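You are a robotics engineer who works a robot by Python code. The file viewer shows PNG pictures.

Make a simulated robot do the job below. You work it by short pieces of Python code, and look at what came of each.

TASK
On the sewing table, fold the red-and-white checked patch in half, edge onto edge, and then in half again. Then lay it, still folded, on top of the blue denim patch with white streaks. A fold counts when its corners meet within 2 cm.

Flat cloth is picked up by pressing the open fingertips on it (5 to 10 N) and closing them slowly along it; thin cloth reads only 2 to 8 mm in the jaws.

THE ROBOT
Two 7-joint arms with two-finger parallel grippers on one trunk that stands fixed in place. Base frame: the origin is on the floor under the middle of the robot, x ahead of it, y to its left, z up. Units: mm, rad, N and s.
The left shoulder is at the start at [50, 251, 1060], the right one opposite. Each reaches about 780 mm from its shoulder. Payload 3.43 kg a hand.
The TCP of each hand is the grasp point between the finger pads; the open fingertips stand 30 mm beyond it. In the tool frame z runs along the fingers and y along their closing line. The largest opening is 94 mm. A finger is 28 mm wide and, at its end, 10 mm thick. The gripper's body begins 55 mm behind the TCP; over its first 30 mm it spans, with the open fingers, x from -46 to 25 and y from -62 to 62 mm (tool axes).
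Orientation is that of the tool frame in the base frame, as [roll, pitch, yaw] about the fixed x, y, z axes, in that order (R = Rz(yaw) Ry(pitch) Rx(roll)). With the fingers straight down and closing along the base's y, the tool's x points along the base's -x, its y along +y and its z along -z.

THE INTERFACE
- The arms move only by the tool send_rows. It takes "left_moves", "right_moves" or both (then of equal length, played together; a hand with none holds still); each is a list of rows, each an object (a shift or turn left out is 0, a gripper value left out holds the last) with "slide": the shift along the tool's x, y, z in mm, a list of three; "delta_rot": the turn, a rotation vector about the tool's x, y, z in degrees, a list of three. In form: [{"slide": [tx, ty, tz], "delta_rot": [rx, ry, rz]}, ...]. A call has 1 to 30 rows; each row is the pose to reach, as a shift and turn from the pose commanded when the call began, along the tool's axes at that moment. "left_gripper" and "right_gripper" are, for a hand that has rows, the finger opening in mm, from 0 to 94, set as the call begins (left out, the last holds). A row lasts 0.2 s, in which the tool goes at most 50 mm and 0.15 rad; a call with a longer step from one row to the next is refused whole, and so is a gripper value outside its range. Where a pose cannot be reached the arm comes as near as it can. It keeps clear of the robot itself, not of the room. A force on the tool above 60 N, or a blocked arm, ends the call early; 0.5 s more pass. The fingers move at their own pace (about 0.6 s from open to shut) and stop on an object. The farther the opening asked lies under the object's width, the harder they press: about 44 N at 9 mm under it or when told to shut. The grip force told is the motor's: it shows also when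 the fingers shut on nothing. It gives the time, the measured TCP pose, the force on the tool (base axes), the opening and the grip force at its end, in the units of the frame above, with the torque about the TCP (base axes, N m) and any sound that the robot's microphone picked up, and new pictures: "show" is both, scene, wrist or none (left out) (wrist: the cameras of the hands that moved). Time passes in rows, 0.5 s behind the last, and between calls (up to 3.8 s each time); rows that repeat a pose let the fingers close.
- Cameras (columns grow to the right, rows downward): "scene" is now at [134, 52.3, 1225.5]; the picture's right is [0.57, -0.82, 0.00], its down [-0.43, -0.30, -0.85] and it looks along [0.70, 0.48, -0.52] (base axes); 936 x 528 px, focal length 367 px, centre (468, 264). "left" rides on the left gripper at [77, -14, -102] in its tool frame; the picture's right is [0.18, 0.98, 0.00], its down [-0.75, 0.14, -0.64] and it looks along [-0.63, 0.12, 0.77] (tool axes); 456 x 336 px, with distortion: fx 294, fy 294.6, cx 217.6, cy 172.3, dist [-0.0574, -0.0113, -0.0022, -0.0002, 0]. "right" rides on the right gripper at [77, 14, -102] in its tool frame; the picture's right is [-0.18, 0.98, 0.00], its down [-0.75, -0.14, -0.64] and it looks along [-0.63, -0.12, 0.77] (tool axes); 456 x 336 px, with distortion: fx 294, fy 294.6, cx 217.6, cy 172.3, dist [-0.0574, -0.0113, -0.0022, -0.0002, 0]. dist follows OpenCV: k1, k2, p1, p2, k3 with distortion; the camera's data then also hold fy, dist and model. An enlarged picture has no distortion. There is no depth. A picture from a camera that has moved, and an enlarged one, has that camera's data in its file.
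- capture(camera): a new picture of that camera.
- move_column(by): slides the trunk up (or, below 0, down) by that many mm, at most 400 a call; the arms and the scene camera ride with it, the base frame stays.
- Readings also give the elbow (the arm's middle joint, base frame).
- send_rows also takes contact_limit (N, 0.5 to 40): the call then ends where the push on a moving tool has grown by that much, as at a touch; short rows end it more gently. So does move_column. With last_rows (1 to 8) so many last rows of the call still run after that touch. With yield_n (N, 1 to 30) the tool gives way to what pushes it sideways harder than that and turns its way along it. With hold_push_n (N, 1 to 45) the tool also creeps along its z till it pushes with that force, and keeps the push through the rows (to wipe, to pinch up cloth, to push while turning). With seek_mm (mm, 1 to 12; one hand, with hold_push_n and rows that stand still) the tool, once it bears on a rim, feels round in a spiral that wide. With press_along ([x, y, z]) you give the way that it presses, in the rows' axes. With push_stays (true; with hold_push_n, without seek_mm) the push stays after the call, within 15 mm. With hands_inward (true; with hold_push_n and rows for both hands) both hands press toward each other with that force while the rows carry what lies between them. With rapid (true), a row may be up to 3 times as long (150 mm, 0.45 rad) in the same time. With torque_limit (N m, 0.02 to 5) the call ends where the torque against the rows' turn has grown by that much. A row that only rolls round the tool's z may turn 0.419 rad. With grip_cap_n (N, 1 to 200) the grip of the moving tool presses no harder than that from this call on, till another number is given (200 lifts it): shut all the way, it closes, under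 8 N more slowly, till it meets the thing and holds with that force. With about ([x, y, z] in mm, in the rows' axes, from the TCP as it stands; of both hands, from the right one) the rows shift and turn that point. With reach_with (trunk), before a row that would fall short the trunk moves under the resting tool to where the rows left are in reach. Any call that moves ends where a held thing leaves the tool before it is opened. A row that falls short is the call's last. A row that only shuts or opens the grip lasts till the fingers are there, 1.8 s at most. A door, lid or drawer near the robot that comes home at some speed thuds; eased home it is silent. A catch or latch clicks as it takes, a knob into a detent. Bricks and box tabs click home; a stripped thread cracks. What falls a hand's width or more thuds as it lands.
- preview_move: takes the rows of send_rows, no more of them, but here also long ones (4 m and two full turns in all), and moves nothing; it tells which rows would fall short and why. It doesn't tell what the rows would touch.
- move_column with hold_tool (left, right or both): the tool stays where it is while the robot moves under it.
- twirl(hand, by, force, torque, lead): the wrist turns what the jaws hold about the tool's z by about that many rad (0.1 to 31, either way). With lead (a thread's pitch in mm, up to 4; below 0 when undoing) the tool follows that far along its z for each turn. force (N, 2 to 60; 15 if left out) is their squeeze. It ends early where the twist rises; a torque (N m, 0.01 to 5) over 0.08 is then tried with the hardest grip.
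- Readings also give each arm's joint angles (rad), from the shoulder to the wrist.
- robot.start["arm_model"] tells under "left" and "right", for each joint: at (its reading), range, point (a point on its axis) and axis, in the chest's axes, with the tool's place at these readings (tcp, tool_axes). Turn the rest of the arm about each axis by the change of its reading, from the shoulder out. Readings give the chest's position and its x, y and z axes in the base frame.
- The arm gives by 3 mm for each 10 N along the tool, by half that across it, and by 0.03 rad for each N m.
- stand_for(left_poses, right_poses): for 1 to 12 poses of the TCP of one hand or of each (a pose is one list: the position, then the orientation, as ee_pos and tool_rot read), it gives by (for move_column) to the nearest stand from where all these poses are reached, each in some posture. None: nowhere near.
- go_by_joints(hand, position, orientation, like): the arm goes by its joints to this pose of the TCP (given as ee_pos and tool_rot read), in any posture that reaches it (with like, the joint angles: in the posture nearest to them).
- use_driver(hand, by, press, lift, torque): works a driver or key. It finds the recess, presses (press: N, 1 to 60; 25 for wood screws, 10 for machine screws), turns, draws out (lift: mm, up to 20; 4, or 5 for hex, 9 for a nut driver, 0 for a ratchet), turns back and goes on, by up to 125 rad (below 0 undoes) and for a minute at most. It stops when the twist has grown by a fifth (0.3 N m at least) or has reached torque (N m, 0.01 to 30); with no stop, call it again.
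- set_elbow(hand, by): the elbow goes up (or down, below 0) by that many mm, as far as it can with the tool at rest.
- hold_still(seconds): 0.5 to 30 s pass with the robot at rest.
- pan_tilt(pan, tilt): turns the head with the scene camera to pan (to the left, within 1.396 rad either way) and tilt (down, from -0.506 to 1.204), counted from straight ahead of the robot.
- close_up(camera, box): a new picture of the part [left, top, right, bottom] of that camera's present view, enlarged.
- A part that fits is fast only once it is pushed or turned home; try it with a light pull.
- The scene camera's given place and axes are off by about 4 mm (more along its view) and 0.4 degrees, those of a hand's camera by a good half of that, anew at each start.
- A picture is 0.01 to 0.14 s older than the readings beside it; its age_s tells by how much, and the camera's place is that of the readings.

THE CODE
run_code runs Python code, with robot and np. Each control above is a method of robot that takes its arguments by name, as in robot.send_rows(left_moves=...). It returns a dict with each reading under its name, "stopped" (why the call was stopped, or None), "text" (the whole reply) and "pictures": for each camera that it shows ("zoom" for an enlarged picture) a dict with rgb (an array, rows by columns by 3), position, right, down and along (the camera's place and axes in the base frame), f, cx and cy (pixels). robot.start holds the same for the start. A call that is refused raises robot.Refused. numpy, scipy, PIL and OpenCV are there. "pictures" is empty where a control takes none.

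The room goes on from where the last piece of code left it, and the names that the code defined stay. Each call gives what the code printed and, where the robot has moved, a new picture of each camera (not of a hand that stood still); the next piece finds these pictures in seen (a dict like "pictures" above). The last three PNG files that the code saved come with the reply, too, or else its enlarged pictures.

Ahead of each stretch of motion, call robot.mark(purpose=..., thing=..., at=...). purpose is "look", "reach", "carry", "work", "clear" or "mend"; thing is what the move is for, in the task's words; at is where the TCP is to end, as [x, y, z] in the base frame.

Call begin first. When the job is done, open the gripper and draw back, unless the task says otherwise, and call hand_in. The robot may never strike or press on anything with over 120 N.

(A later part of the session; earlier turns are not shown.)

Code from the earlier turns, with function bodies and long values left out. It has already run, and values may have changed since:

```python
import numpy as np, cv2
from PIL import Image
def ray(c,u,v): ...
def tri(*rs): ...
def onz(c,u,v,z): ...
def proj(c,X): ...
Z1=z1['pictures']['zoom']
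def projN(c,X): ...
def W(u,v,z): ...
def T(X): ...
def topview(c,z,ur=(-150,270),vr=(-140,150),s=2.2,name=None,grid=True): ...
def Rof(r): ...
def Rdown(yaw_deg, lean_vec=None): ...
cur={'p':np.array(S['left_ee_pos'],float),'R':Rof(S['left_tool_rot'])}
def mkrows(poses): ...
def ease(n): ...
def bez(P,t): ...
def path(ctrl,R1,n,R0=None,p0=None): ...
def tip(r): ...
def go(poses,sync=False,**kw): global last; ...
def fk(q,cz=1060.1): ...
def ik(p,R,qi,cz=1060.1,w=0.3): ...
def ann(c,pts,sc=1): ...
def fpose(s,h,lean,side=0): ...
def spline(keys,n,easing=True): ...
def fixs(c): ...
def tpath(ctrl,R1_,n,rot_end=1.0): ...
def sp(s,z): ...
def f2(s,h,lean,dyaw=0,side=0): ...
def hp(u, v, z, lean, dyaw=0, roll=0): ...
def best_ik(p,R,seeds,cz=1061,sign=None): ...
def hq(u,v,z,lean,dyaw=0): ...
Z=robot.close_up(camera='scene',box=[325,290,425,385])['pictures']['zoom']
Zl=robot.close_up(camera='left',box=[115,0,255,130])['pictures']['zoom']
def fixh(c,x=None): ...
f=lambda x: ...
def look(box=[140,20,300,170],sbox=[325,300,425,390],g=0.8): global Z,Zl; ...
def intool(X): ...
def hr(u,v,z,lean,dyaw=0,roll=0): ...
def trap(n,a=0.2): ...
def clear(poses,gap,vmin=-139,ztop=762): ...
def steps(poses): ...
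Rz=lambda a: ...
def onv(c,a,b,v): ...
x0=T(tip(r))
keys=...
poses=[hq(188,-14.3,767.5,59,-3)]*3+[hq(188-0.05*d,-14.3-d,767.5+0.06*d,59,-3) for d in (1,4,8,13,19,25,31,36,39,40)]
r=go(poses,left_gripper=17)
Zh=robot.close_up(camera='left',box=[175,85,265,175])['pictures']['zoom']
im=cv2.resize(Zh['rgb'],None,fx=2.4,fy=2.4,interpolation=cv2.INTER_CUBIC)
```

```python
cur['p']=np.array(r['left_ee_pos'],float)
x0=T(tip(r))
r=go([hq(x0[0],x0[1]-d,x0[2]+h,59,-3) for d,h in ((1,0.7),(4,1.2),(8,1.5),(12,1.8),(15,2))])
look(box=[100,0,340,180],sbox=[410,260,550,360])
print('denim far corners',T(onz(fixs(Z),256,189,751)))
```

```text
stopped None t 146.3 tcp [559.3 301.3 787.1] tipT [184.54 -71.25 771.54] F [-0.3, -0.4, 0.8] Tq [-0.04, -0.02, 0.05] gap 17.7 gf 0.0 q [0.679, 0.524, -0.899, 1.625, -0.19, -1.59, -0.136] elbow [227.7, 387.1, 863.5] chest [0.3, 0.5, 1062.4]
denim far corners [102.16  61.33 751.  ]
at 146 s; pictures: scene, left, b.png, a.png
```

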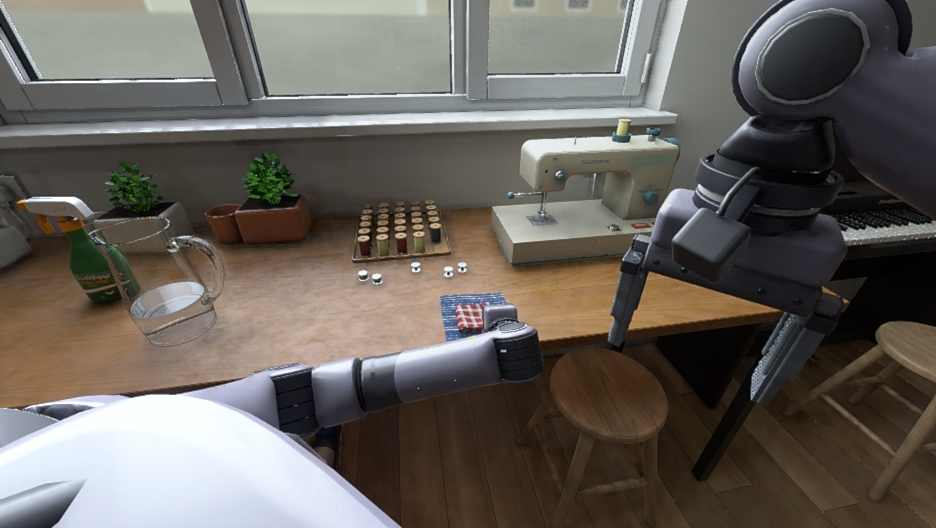

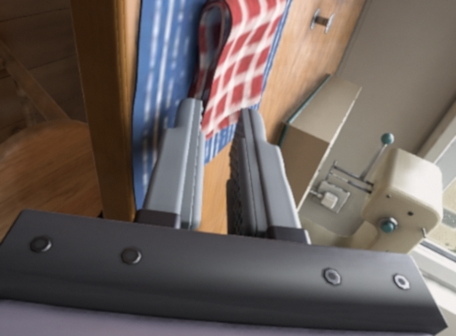

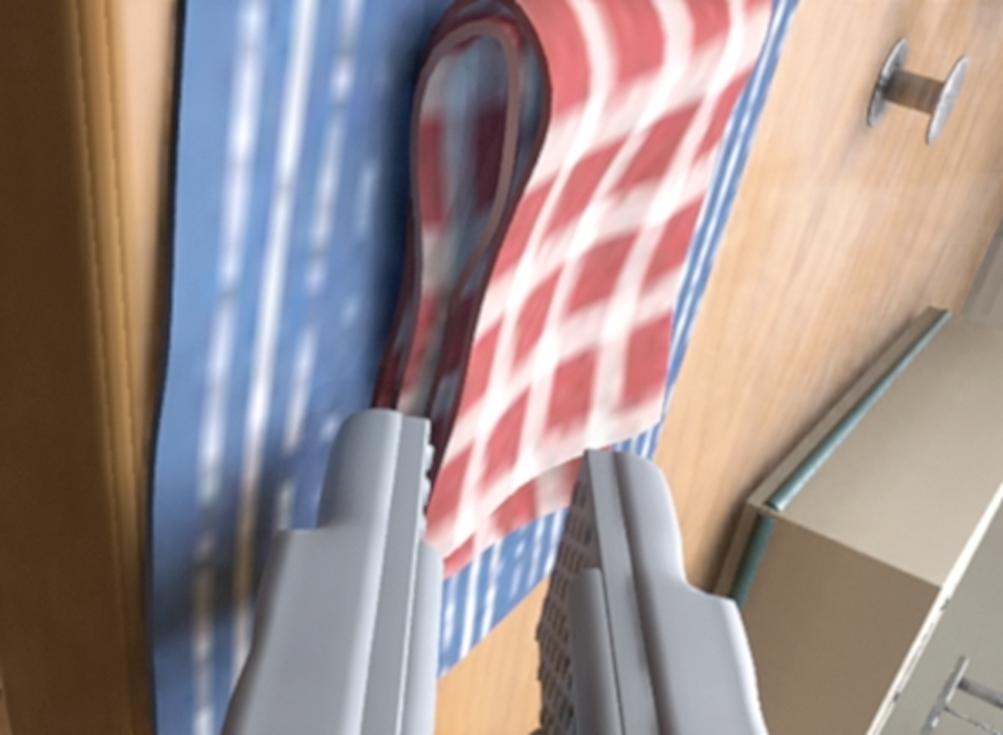

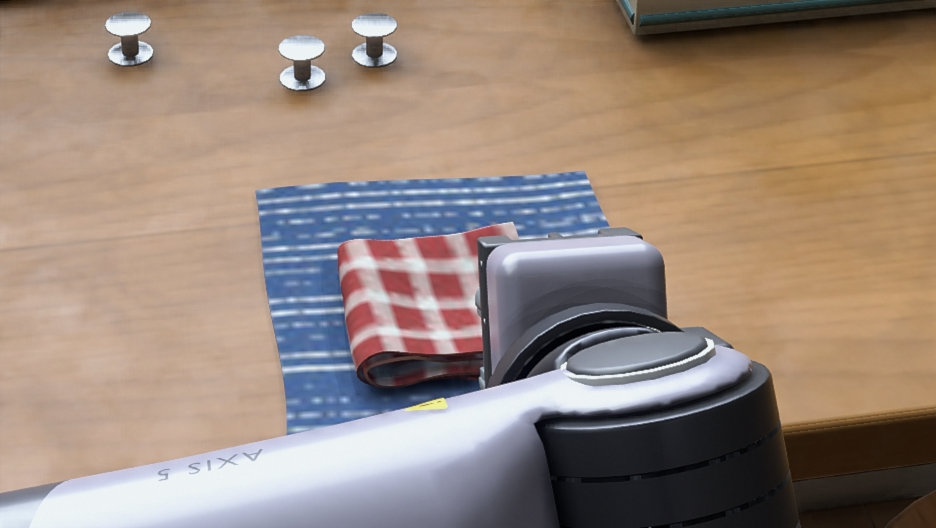

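```python
cur['p']=np.array(r['left_ee_pos'],float)
x0=T(tip(r))
poses=[hq(*k) for k in spline([(x0[0],x0[1],x0[2],59,-3),(186,-100,779,62,-6),(186,-135,786,66,-10)],7)]
pv=robot.preview_move(left_moves=mkrows(poses))['text'];print(pv)
if 'every row' in pv: r=go(poses)
look(box=[150,0,290,130],sbox=[430,280,530,350],g=0.7)
```

```text
every row is in reach
stopped None t 148.1 tcp [513.1 255.8 799.6] tipT [ 188.11 -134.8   787.2 ] F [0.0, -0.3, -0.4] Tq [0.0, 0.04, 0.0] gap 17.7 gf 0.0 q [0.593, 0.553, -1.005, 1.861, -0.361, -1.665, -0.108] elbow [205.1, 393.9, 852.6] chest [0.3, 0.5, 1062.4]
at 148 s; pictures: scene, left, b.png, a.png
```

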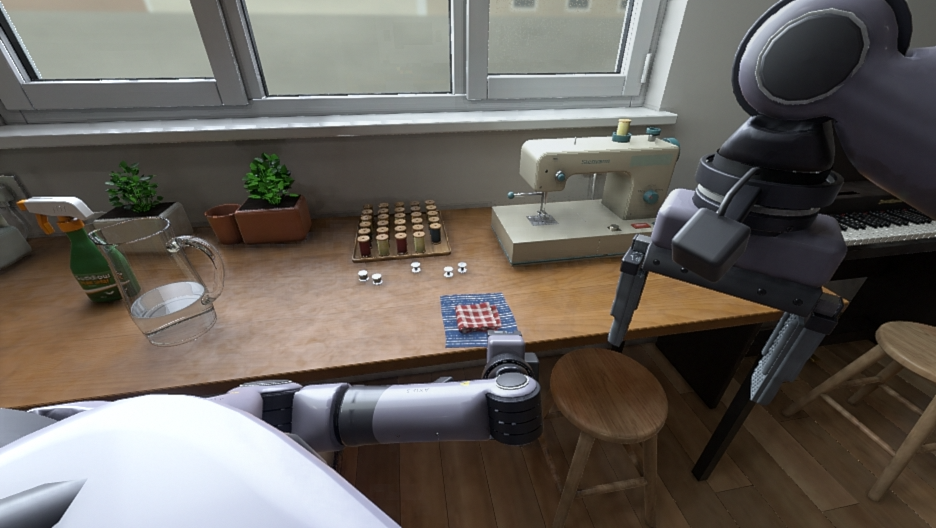

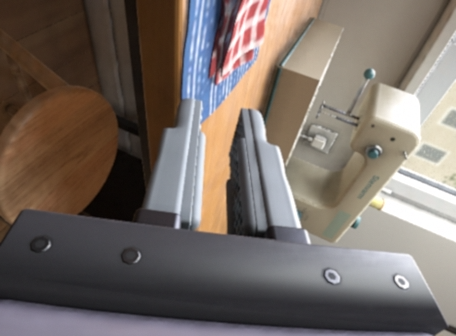

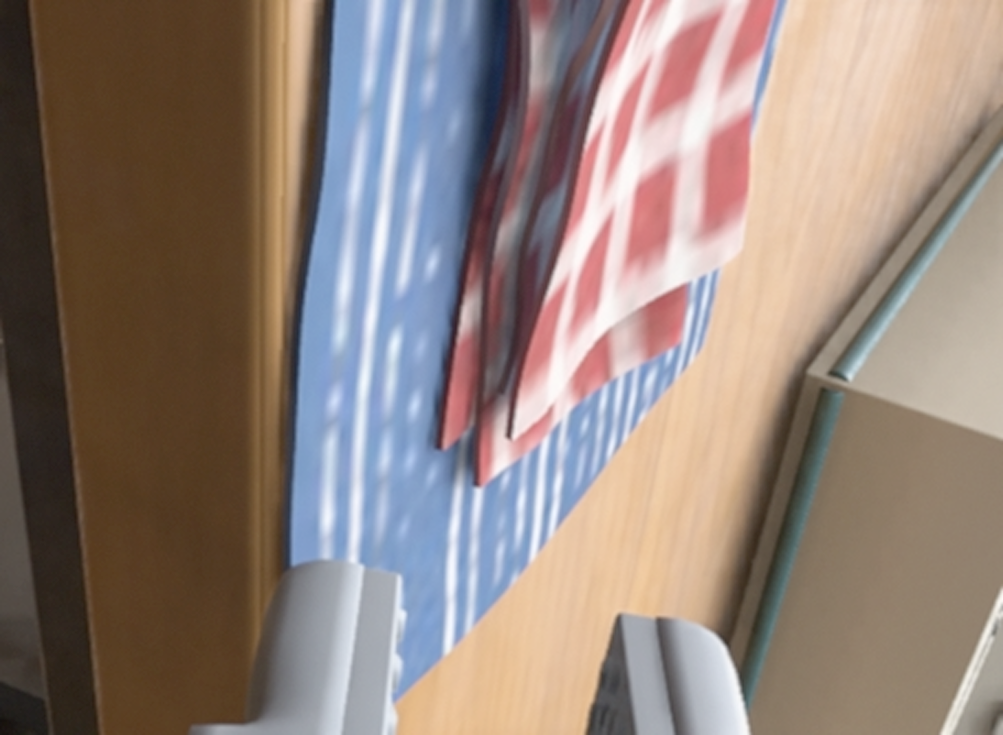

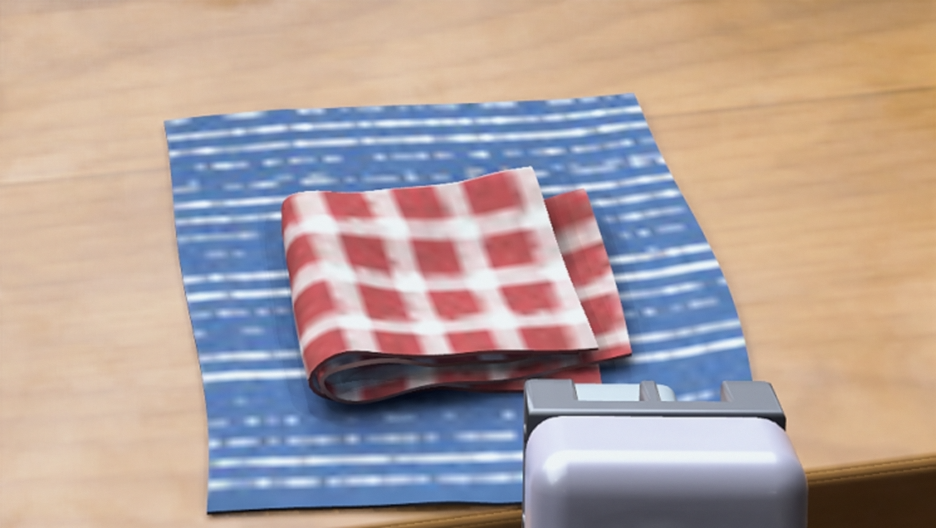

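```python
Zh=robot.close_up(camera='left',box=[195,40,250,95])['pictures']['zoom']
im=cv2.resize(Zh['rgb'],None,fx=2.6,fy=2.6,interpolation=cv2.INTER_CUBIC)
Image.fromarray((255*(im/255.)**0.55).astype('u1')).save('b.png')
Bp=tri(ray(fixh(Zl),511/2.2,439/2.2),ray(fixs(Z),598,348));Tf=tri(ray(fixh(Zl),480/2.2,487/2.2),ray(fixs(Z),632,355))
print("B'",T(Bp[0]),Bp[1],'Tfar',T(Tf[0]),Tf[1])
for z in (752,753.5): print('Bfar',T(onz(fixh(Zl),441/2.2,449/2.2,z)))
Zs=robot.close_up(camera='scene',box=[472,315,512,338])['pictures']['zoom']
Image.fromarray((255*(cv2.resize(Zs['rgb'],None,fx=1.3,fy=1.3,interpolation=cv2.INTER_CUBIC)/255.)**0.55).astype('u1')).save('a.png')
```

```text
B' [199.54 -65.57 760.98] [np.float64(0.7768651909834322), np.float64(0.7768651909832153)] Tfar [208.27 -65.26 757.3 ] [np.float64(0.5127214097691848), np.float64(0.5127214097692648)]
Bfar [203.66 -67.96 752.  ]
Bfar [201.4  -71.38 753.5 ]
at 148 s; pictures: b.png, a.png
```

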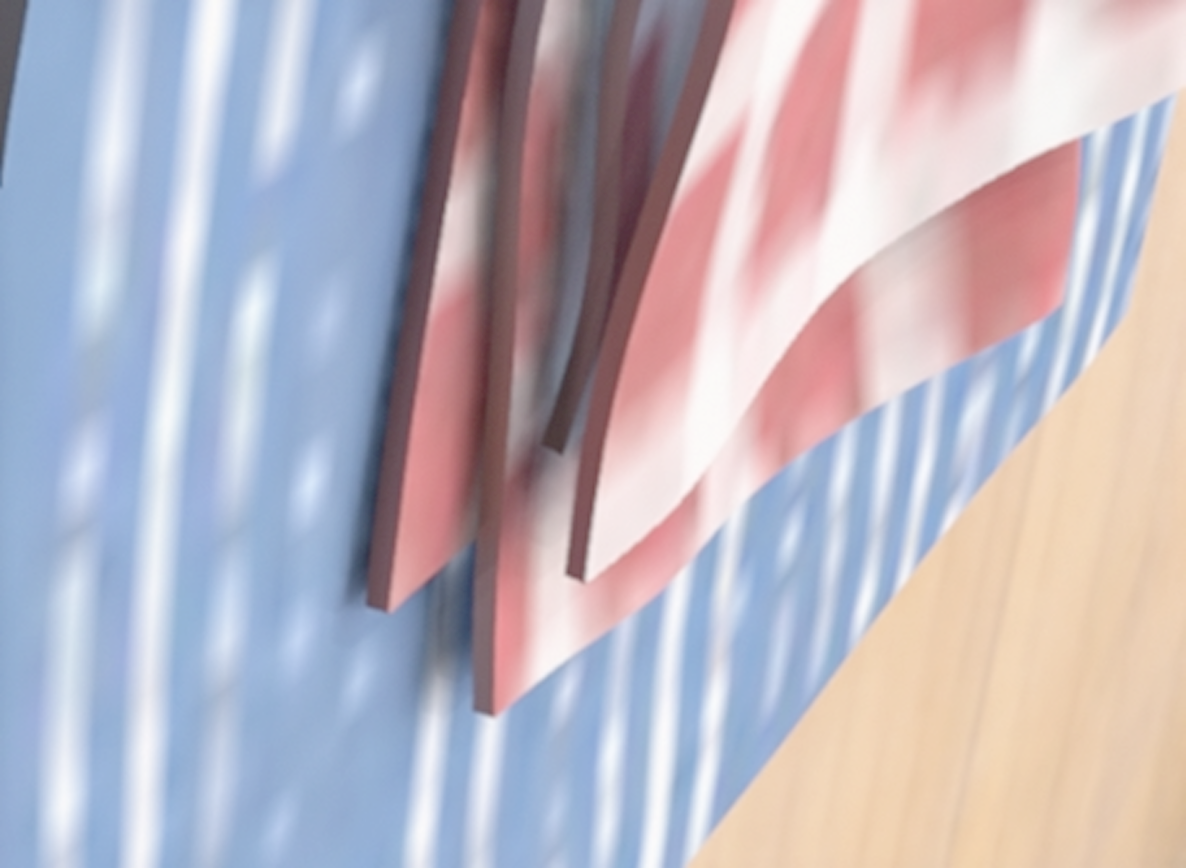

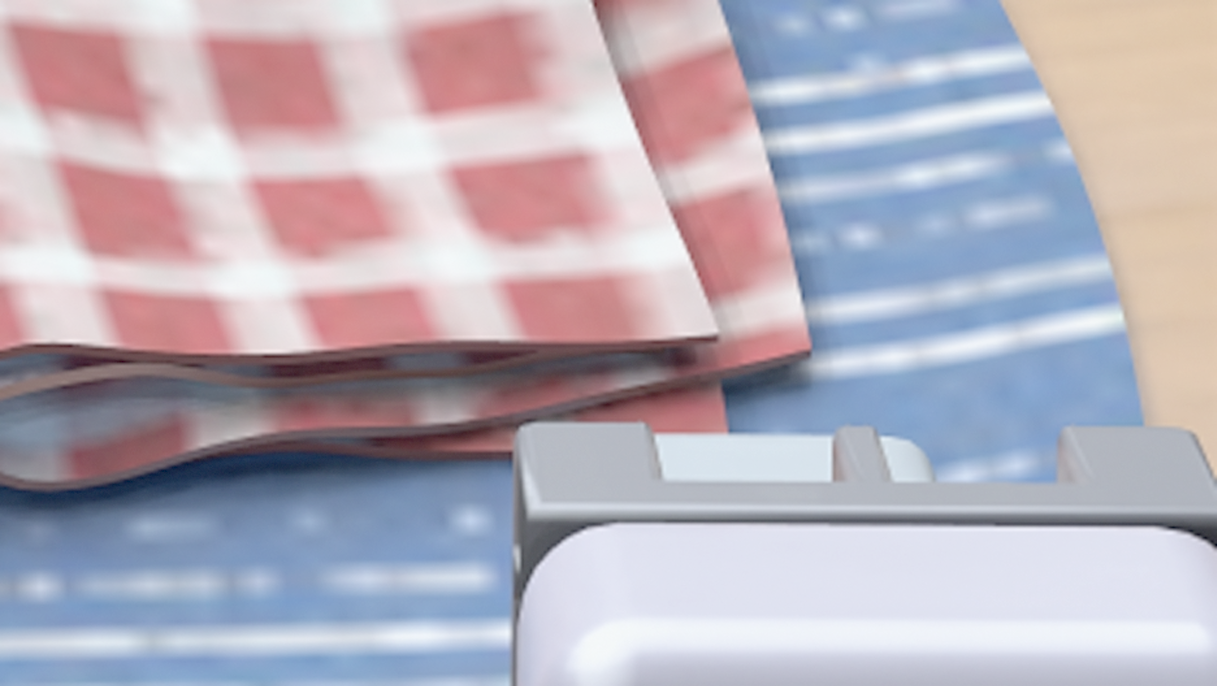

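```python
C={"B'":T(Bp[0]),'Tf':T(Tf[0]),'Bf':T(onz(fixh(Zh),378/2.6,608/2.6,754))}
for z in (757.5,758.5,759.5):
    C["T'"]=T(onz(fixh(Zh),552/2.6,450/2.6,z));ks=list(C)
    print(z,C["T'"],{a+'-'+b:round(float(np.linalg.norm(C[a]-C[b])),1) for i,a in enumerate(ks) for b in ks[i+1:]})
cur['p']=np.array(r['left_ee_pos'],float)
x0=T(tip(r))
keys=[(x0[0],x0[1],x0[2],66,-10),(160,-155,830,58,-8),(90,-150,890,42,-3),(40,-140,910,30,0)]
poses=[hq(*k) for k in spline(keys,12)]
robot.mark(purpose='clear',thing='twice folded red-and-white checked patch on the blue denim patch',at=poses[-1][0].tolist())
pv=robot.preview_move(left_moves=mkrows(poses))['text'];print(pv,clear(poses,94,vmin=-112,ztop=752),steps(poses))
if 'every row' in pv and clear(poses,94,vmin=-112,ztop=752)[0]>10:
    r=go(poses,left_gripper=94,grip_cap_n=200)
Z=robot.close_up(camera='scene',box=[430,280,530,355])['pictures']['zoom']
Image.fromarray(Z['rgb']).save('a.png')
```

```text
757.5 [195.89 -63.68 757.5 ] {"B'-Tf": 9.5, "B'-Bf": 10.3, "B'-T'": 5.4, 'Tf-Bf': 11.7, "Tf-T'": 12.5, "Bf-T'": 11.0}
758.5 [194.38 -66.2  758.5 ] {"B'-Tf": 9.5, "B'-Bf": 10.3, "B'-T'": 5.8, 'Tf-Bf': 11.7, "Tf-T'": 14.0, "Bf-T'": 10.2}
759.5 [192.86 -68.73 759.5 ] {"B'-Tf": 9.5, "B'-Bf": 10.3, "B'-T'": 7.5, 'Tf-Bf': 11.7, "Tf-T'": 15.9, "Bf-T'": 10.3}
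every row is in reach (np.float64(41.4), (0, (14, -47.0, 30), array([ 169.5 , -153.4 ,  747.28]))) (np.float64(27.7), 0.085)
stopped None t 151.0 tcp [417.8 364.  935.7] tipT [  39.36 -139.11  909.61] F [-0.9, -0.1, 0.3] Tq [0.03, -0.01, -0.02] gap 94.0 gf 0.0 q [1.147, 1.14, -0.941, 2.173, 1.019, -1.923, 0.01] elbow [182.1, 515.3, 1018.2] chest [0.3, 0.5, 1062.5]
at 151 s; pictures: scene, left, a.png
```

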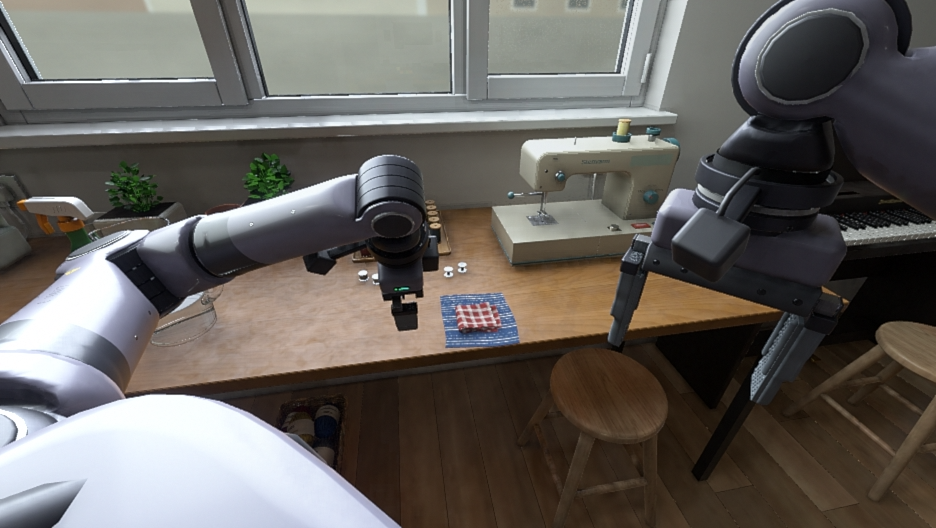

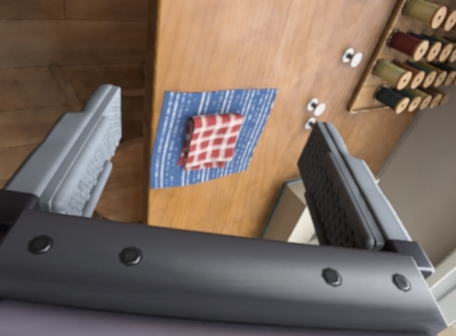

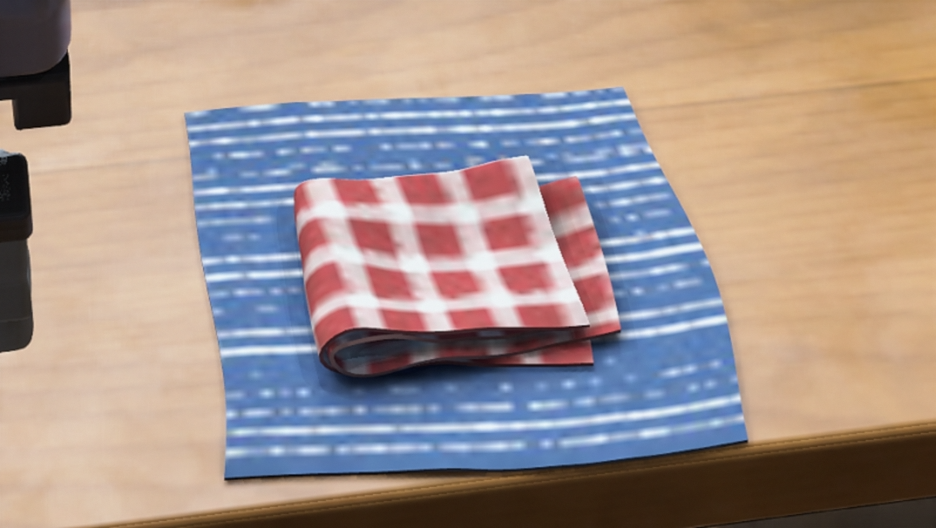

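```python
a=tri(ray(fixh(Zl),742/2.2,256/2.2),ray(fixs(Z),528,156));b=tri(ray(fixh(Zl),683/2.2,343/2.2),ray(fixs(Z),577,177))
print(T(a[0]),a[1],T(b[0]),b[1],np.linalg.norm(a[0]-b[0]))
print('Bf',T(tri(ray(fixh(Zl),441/2.2,449/2.2),ray(fixs(Z),593,363))[0]))
for n,p0,p1 in [('FL',(484,167),(184,113)),('FR',(751,150),(624,87)),('NR',(828,356),(747,441)),('NL',(512,381),(225,478))]:
    print(n,T(onz(fixs(Z),*p1,751))-T(onz(fixs(Z1),*p0,751)))
Zq=robot.close_up(camera='left',box=[170,100,260,180])['pictures']['zoom']
Image.fromarray(cv2.resize(Zq['rgb'],None,fx=2.4,fy=2.4,interpolation=cv2.INTER_CUBIC)).save('b.png')
```

```text
[196.62  -2.24 769.46] [np.float64(1.4338215687252673), np.float64(1.4338215687251514)] [209.45  -8.47 765.03] [np.float64(1.1887530942973836), np.float64(1.1887530942974465)] 14.938334775818337
Bf [198.62 -74.4  755.39]
FL [ -0.31 -25.02   0.  ]
FR [  0.21 -26.49   0.  ]
NR [ -2.11 -27.29   0.  ]
NL [ -2.01 -25.26   0.  ]
at 151 s; pictures: b.png
```

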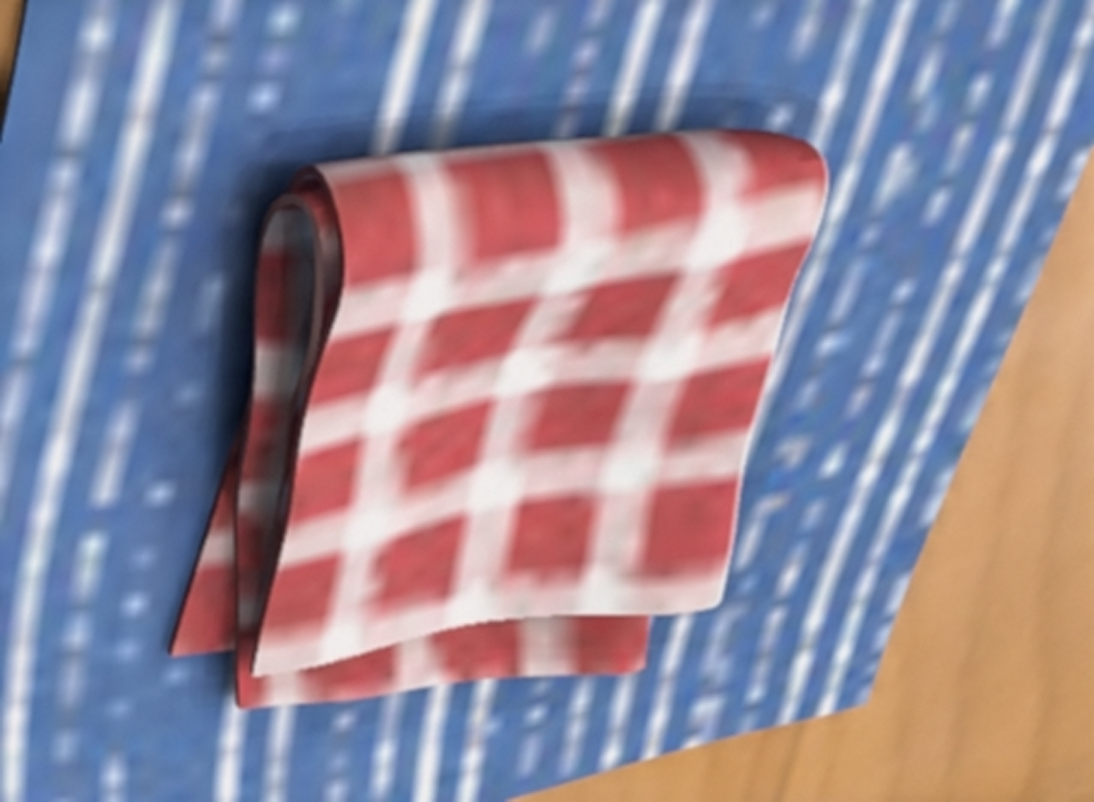

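```python
a=tri(ray(fixh(Zl),742/2.2,256/2.2),ray(fixs(Z),528,156),ray(fixh(Zq),721/2.4,604/2.4))
b=tri(ray(fixh(Zl),683/2.2,343/2.2),ray(fixs(Z),577,177),ray(fixh(Zq),644/2.4,670/2.4))
print(T(a[0]),np.round(a[1],1),T(b[0]),np.round(b[1],1),np.linalg.norm(a[0]-b[0]))
a=tri(ray(fixs(Z),528,156),ray(fixh(Zq),721/2.4,604/2.4));b=tri(ray(fixs(Z),577,177),ray(fixh(Zq),644/2.4,670/2.4))
print(T(a[0]),np.round(a[1],1),T(b[0]),np.round(b[1],1),np.linalg.norm(a[0]-b[0]))
a=tri(ray(fixh(Zl),742/2.2,256/2.2),ray(fixh(Zq),721/2.4,604/2.4));b=tri(ray(fixh(Zl),683/2.2,343/2.2),ray(fixh(Zq),644/2.4,670/2.4))
print(T(a[0]),np.round(a[1],1),T(b[0]),np.round(b[1],1),np.linalg.norm(a[0]-b[0]))
for n,h1,s,h2 in [("B'",(511,439),(589,325),(255,676)),('Tf',(480,487),(620,331),(241,708)),('Bf',(441,449),(593,363),(171,657))]:
    X,e=tri(ray(fixh(Zl),h1[0]/2.2,h1[1]/2.2),ray(fixs(Z),*s),ray(fixh(Zq),h2[0]/2.4,h2[1]/2.4));print(n,T(X),np.round(e,1))
```

```text
[197.61   1.83 767.78] [2.1 1.5 1.1] [210.54  -4.96 763.65] [1.8 1.4 1. ] 15.181057145281246
[196.38   1.96 767.96] [0.7 0.7] [209.39  -5.03 764.11] [0.8 0.8] 15.263705288335592
[200.02   4.35 766.6 ] [1.2 1.2] [213.05  -2.49 762.39] [0.8 0.8] 15.305189690590888
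B' [200.26 -63.64 760.13] [1.1 1.  0.7]
Tf [209.1  -62.82 756.23] [1.1 1.  0.9]
Bf [199.35 -72.77 754.63] [1.  0.9 0.6]
at 151 s; pictures: none, as the robot has not moved
```

Request:
hand_in()

```text
Handed in.
```

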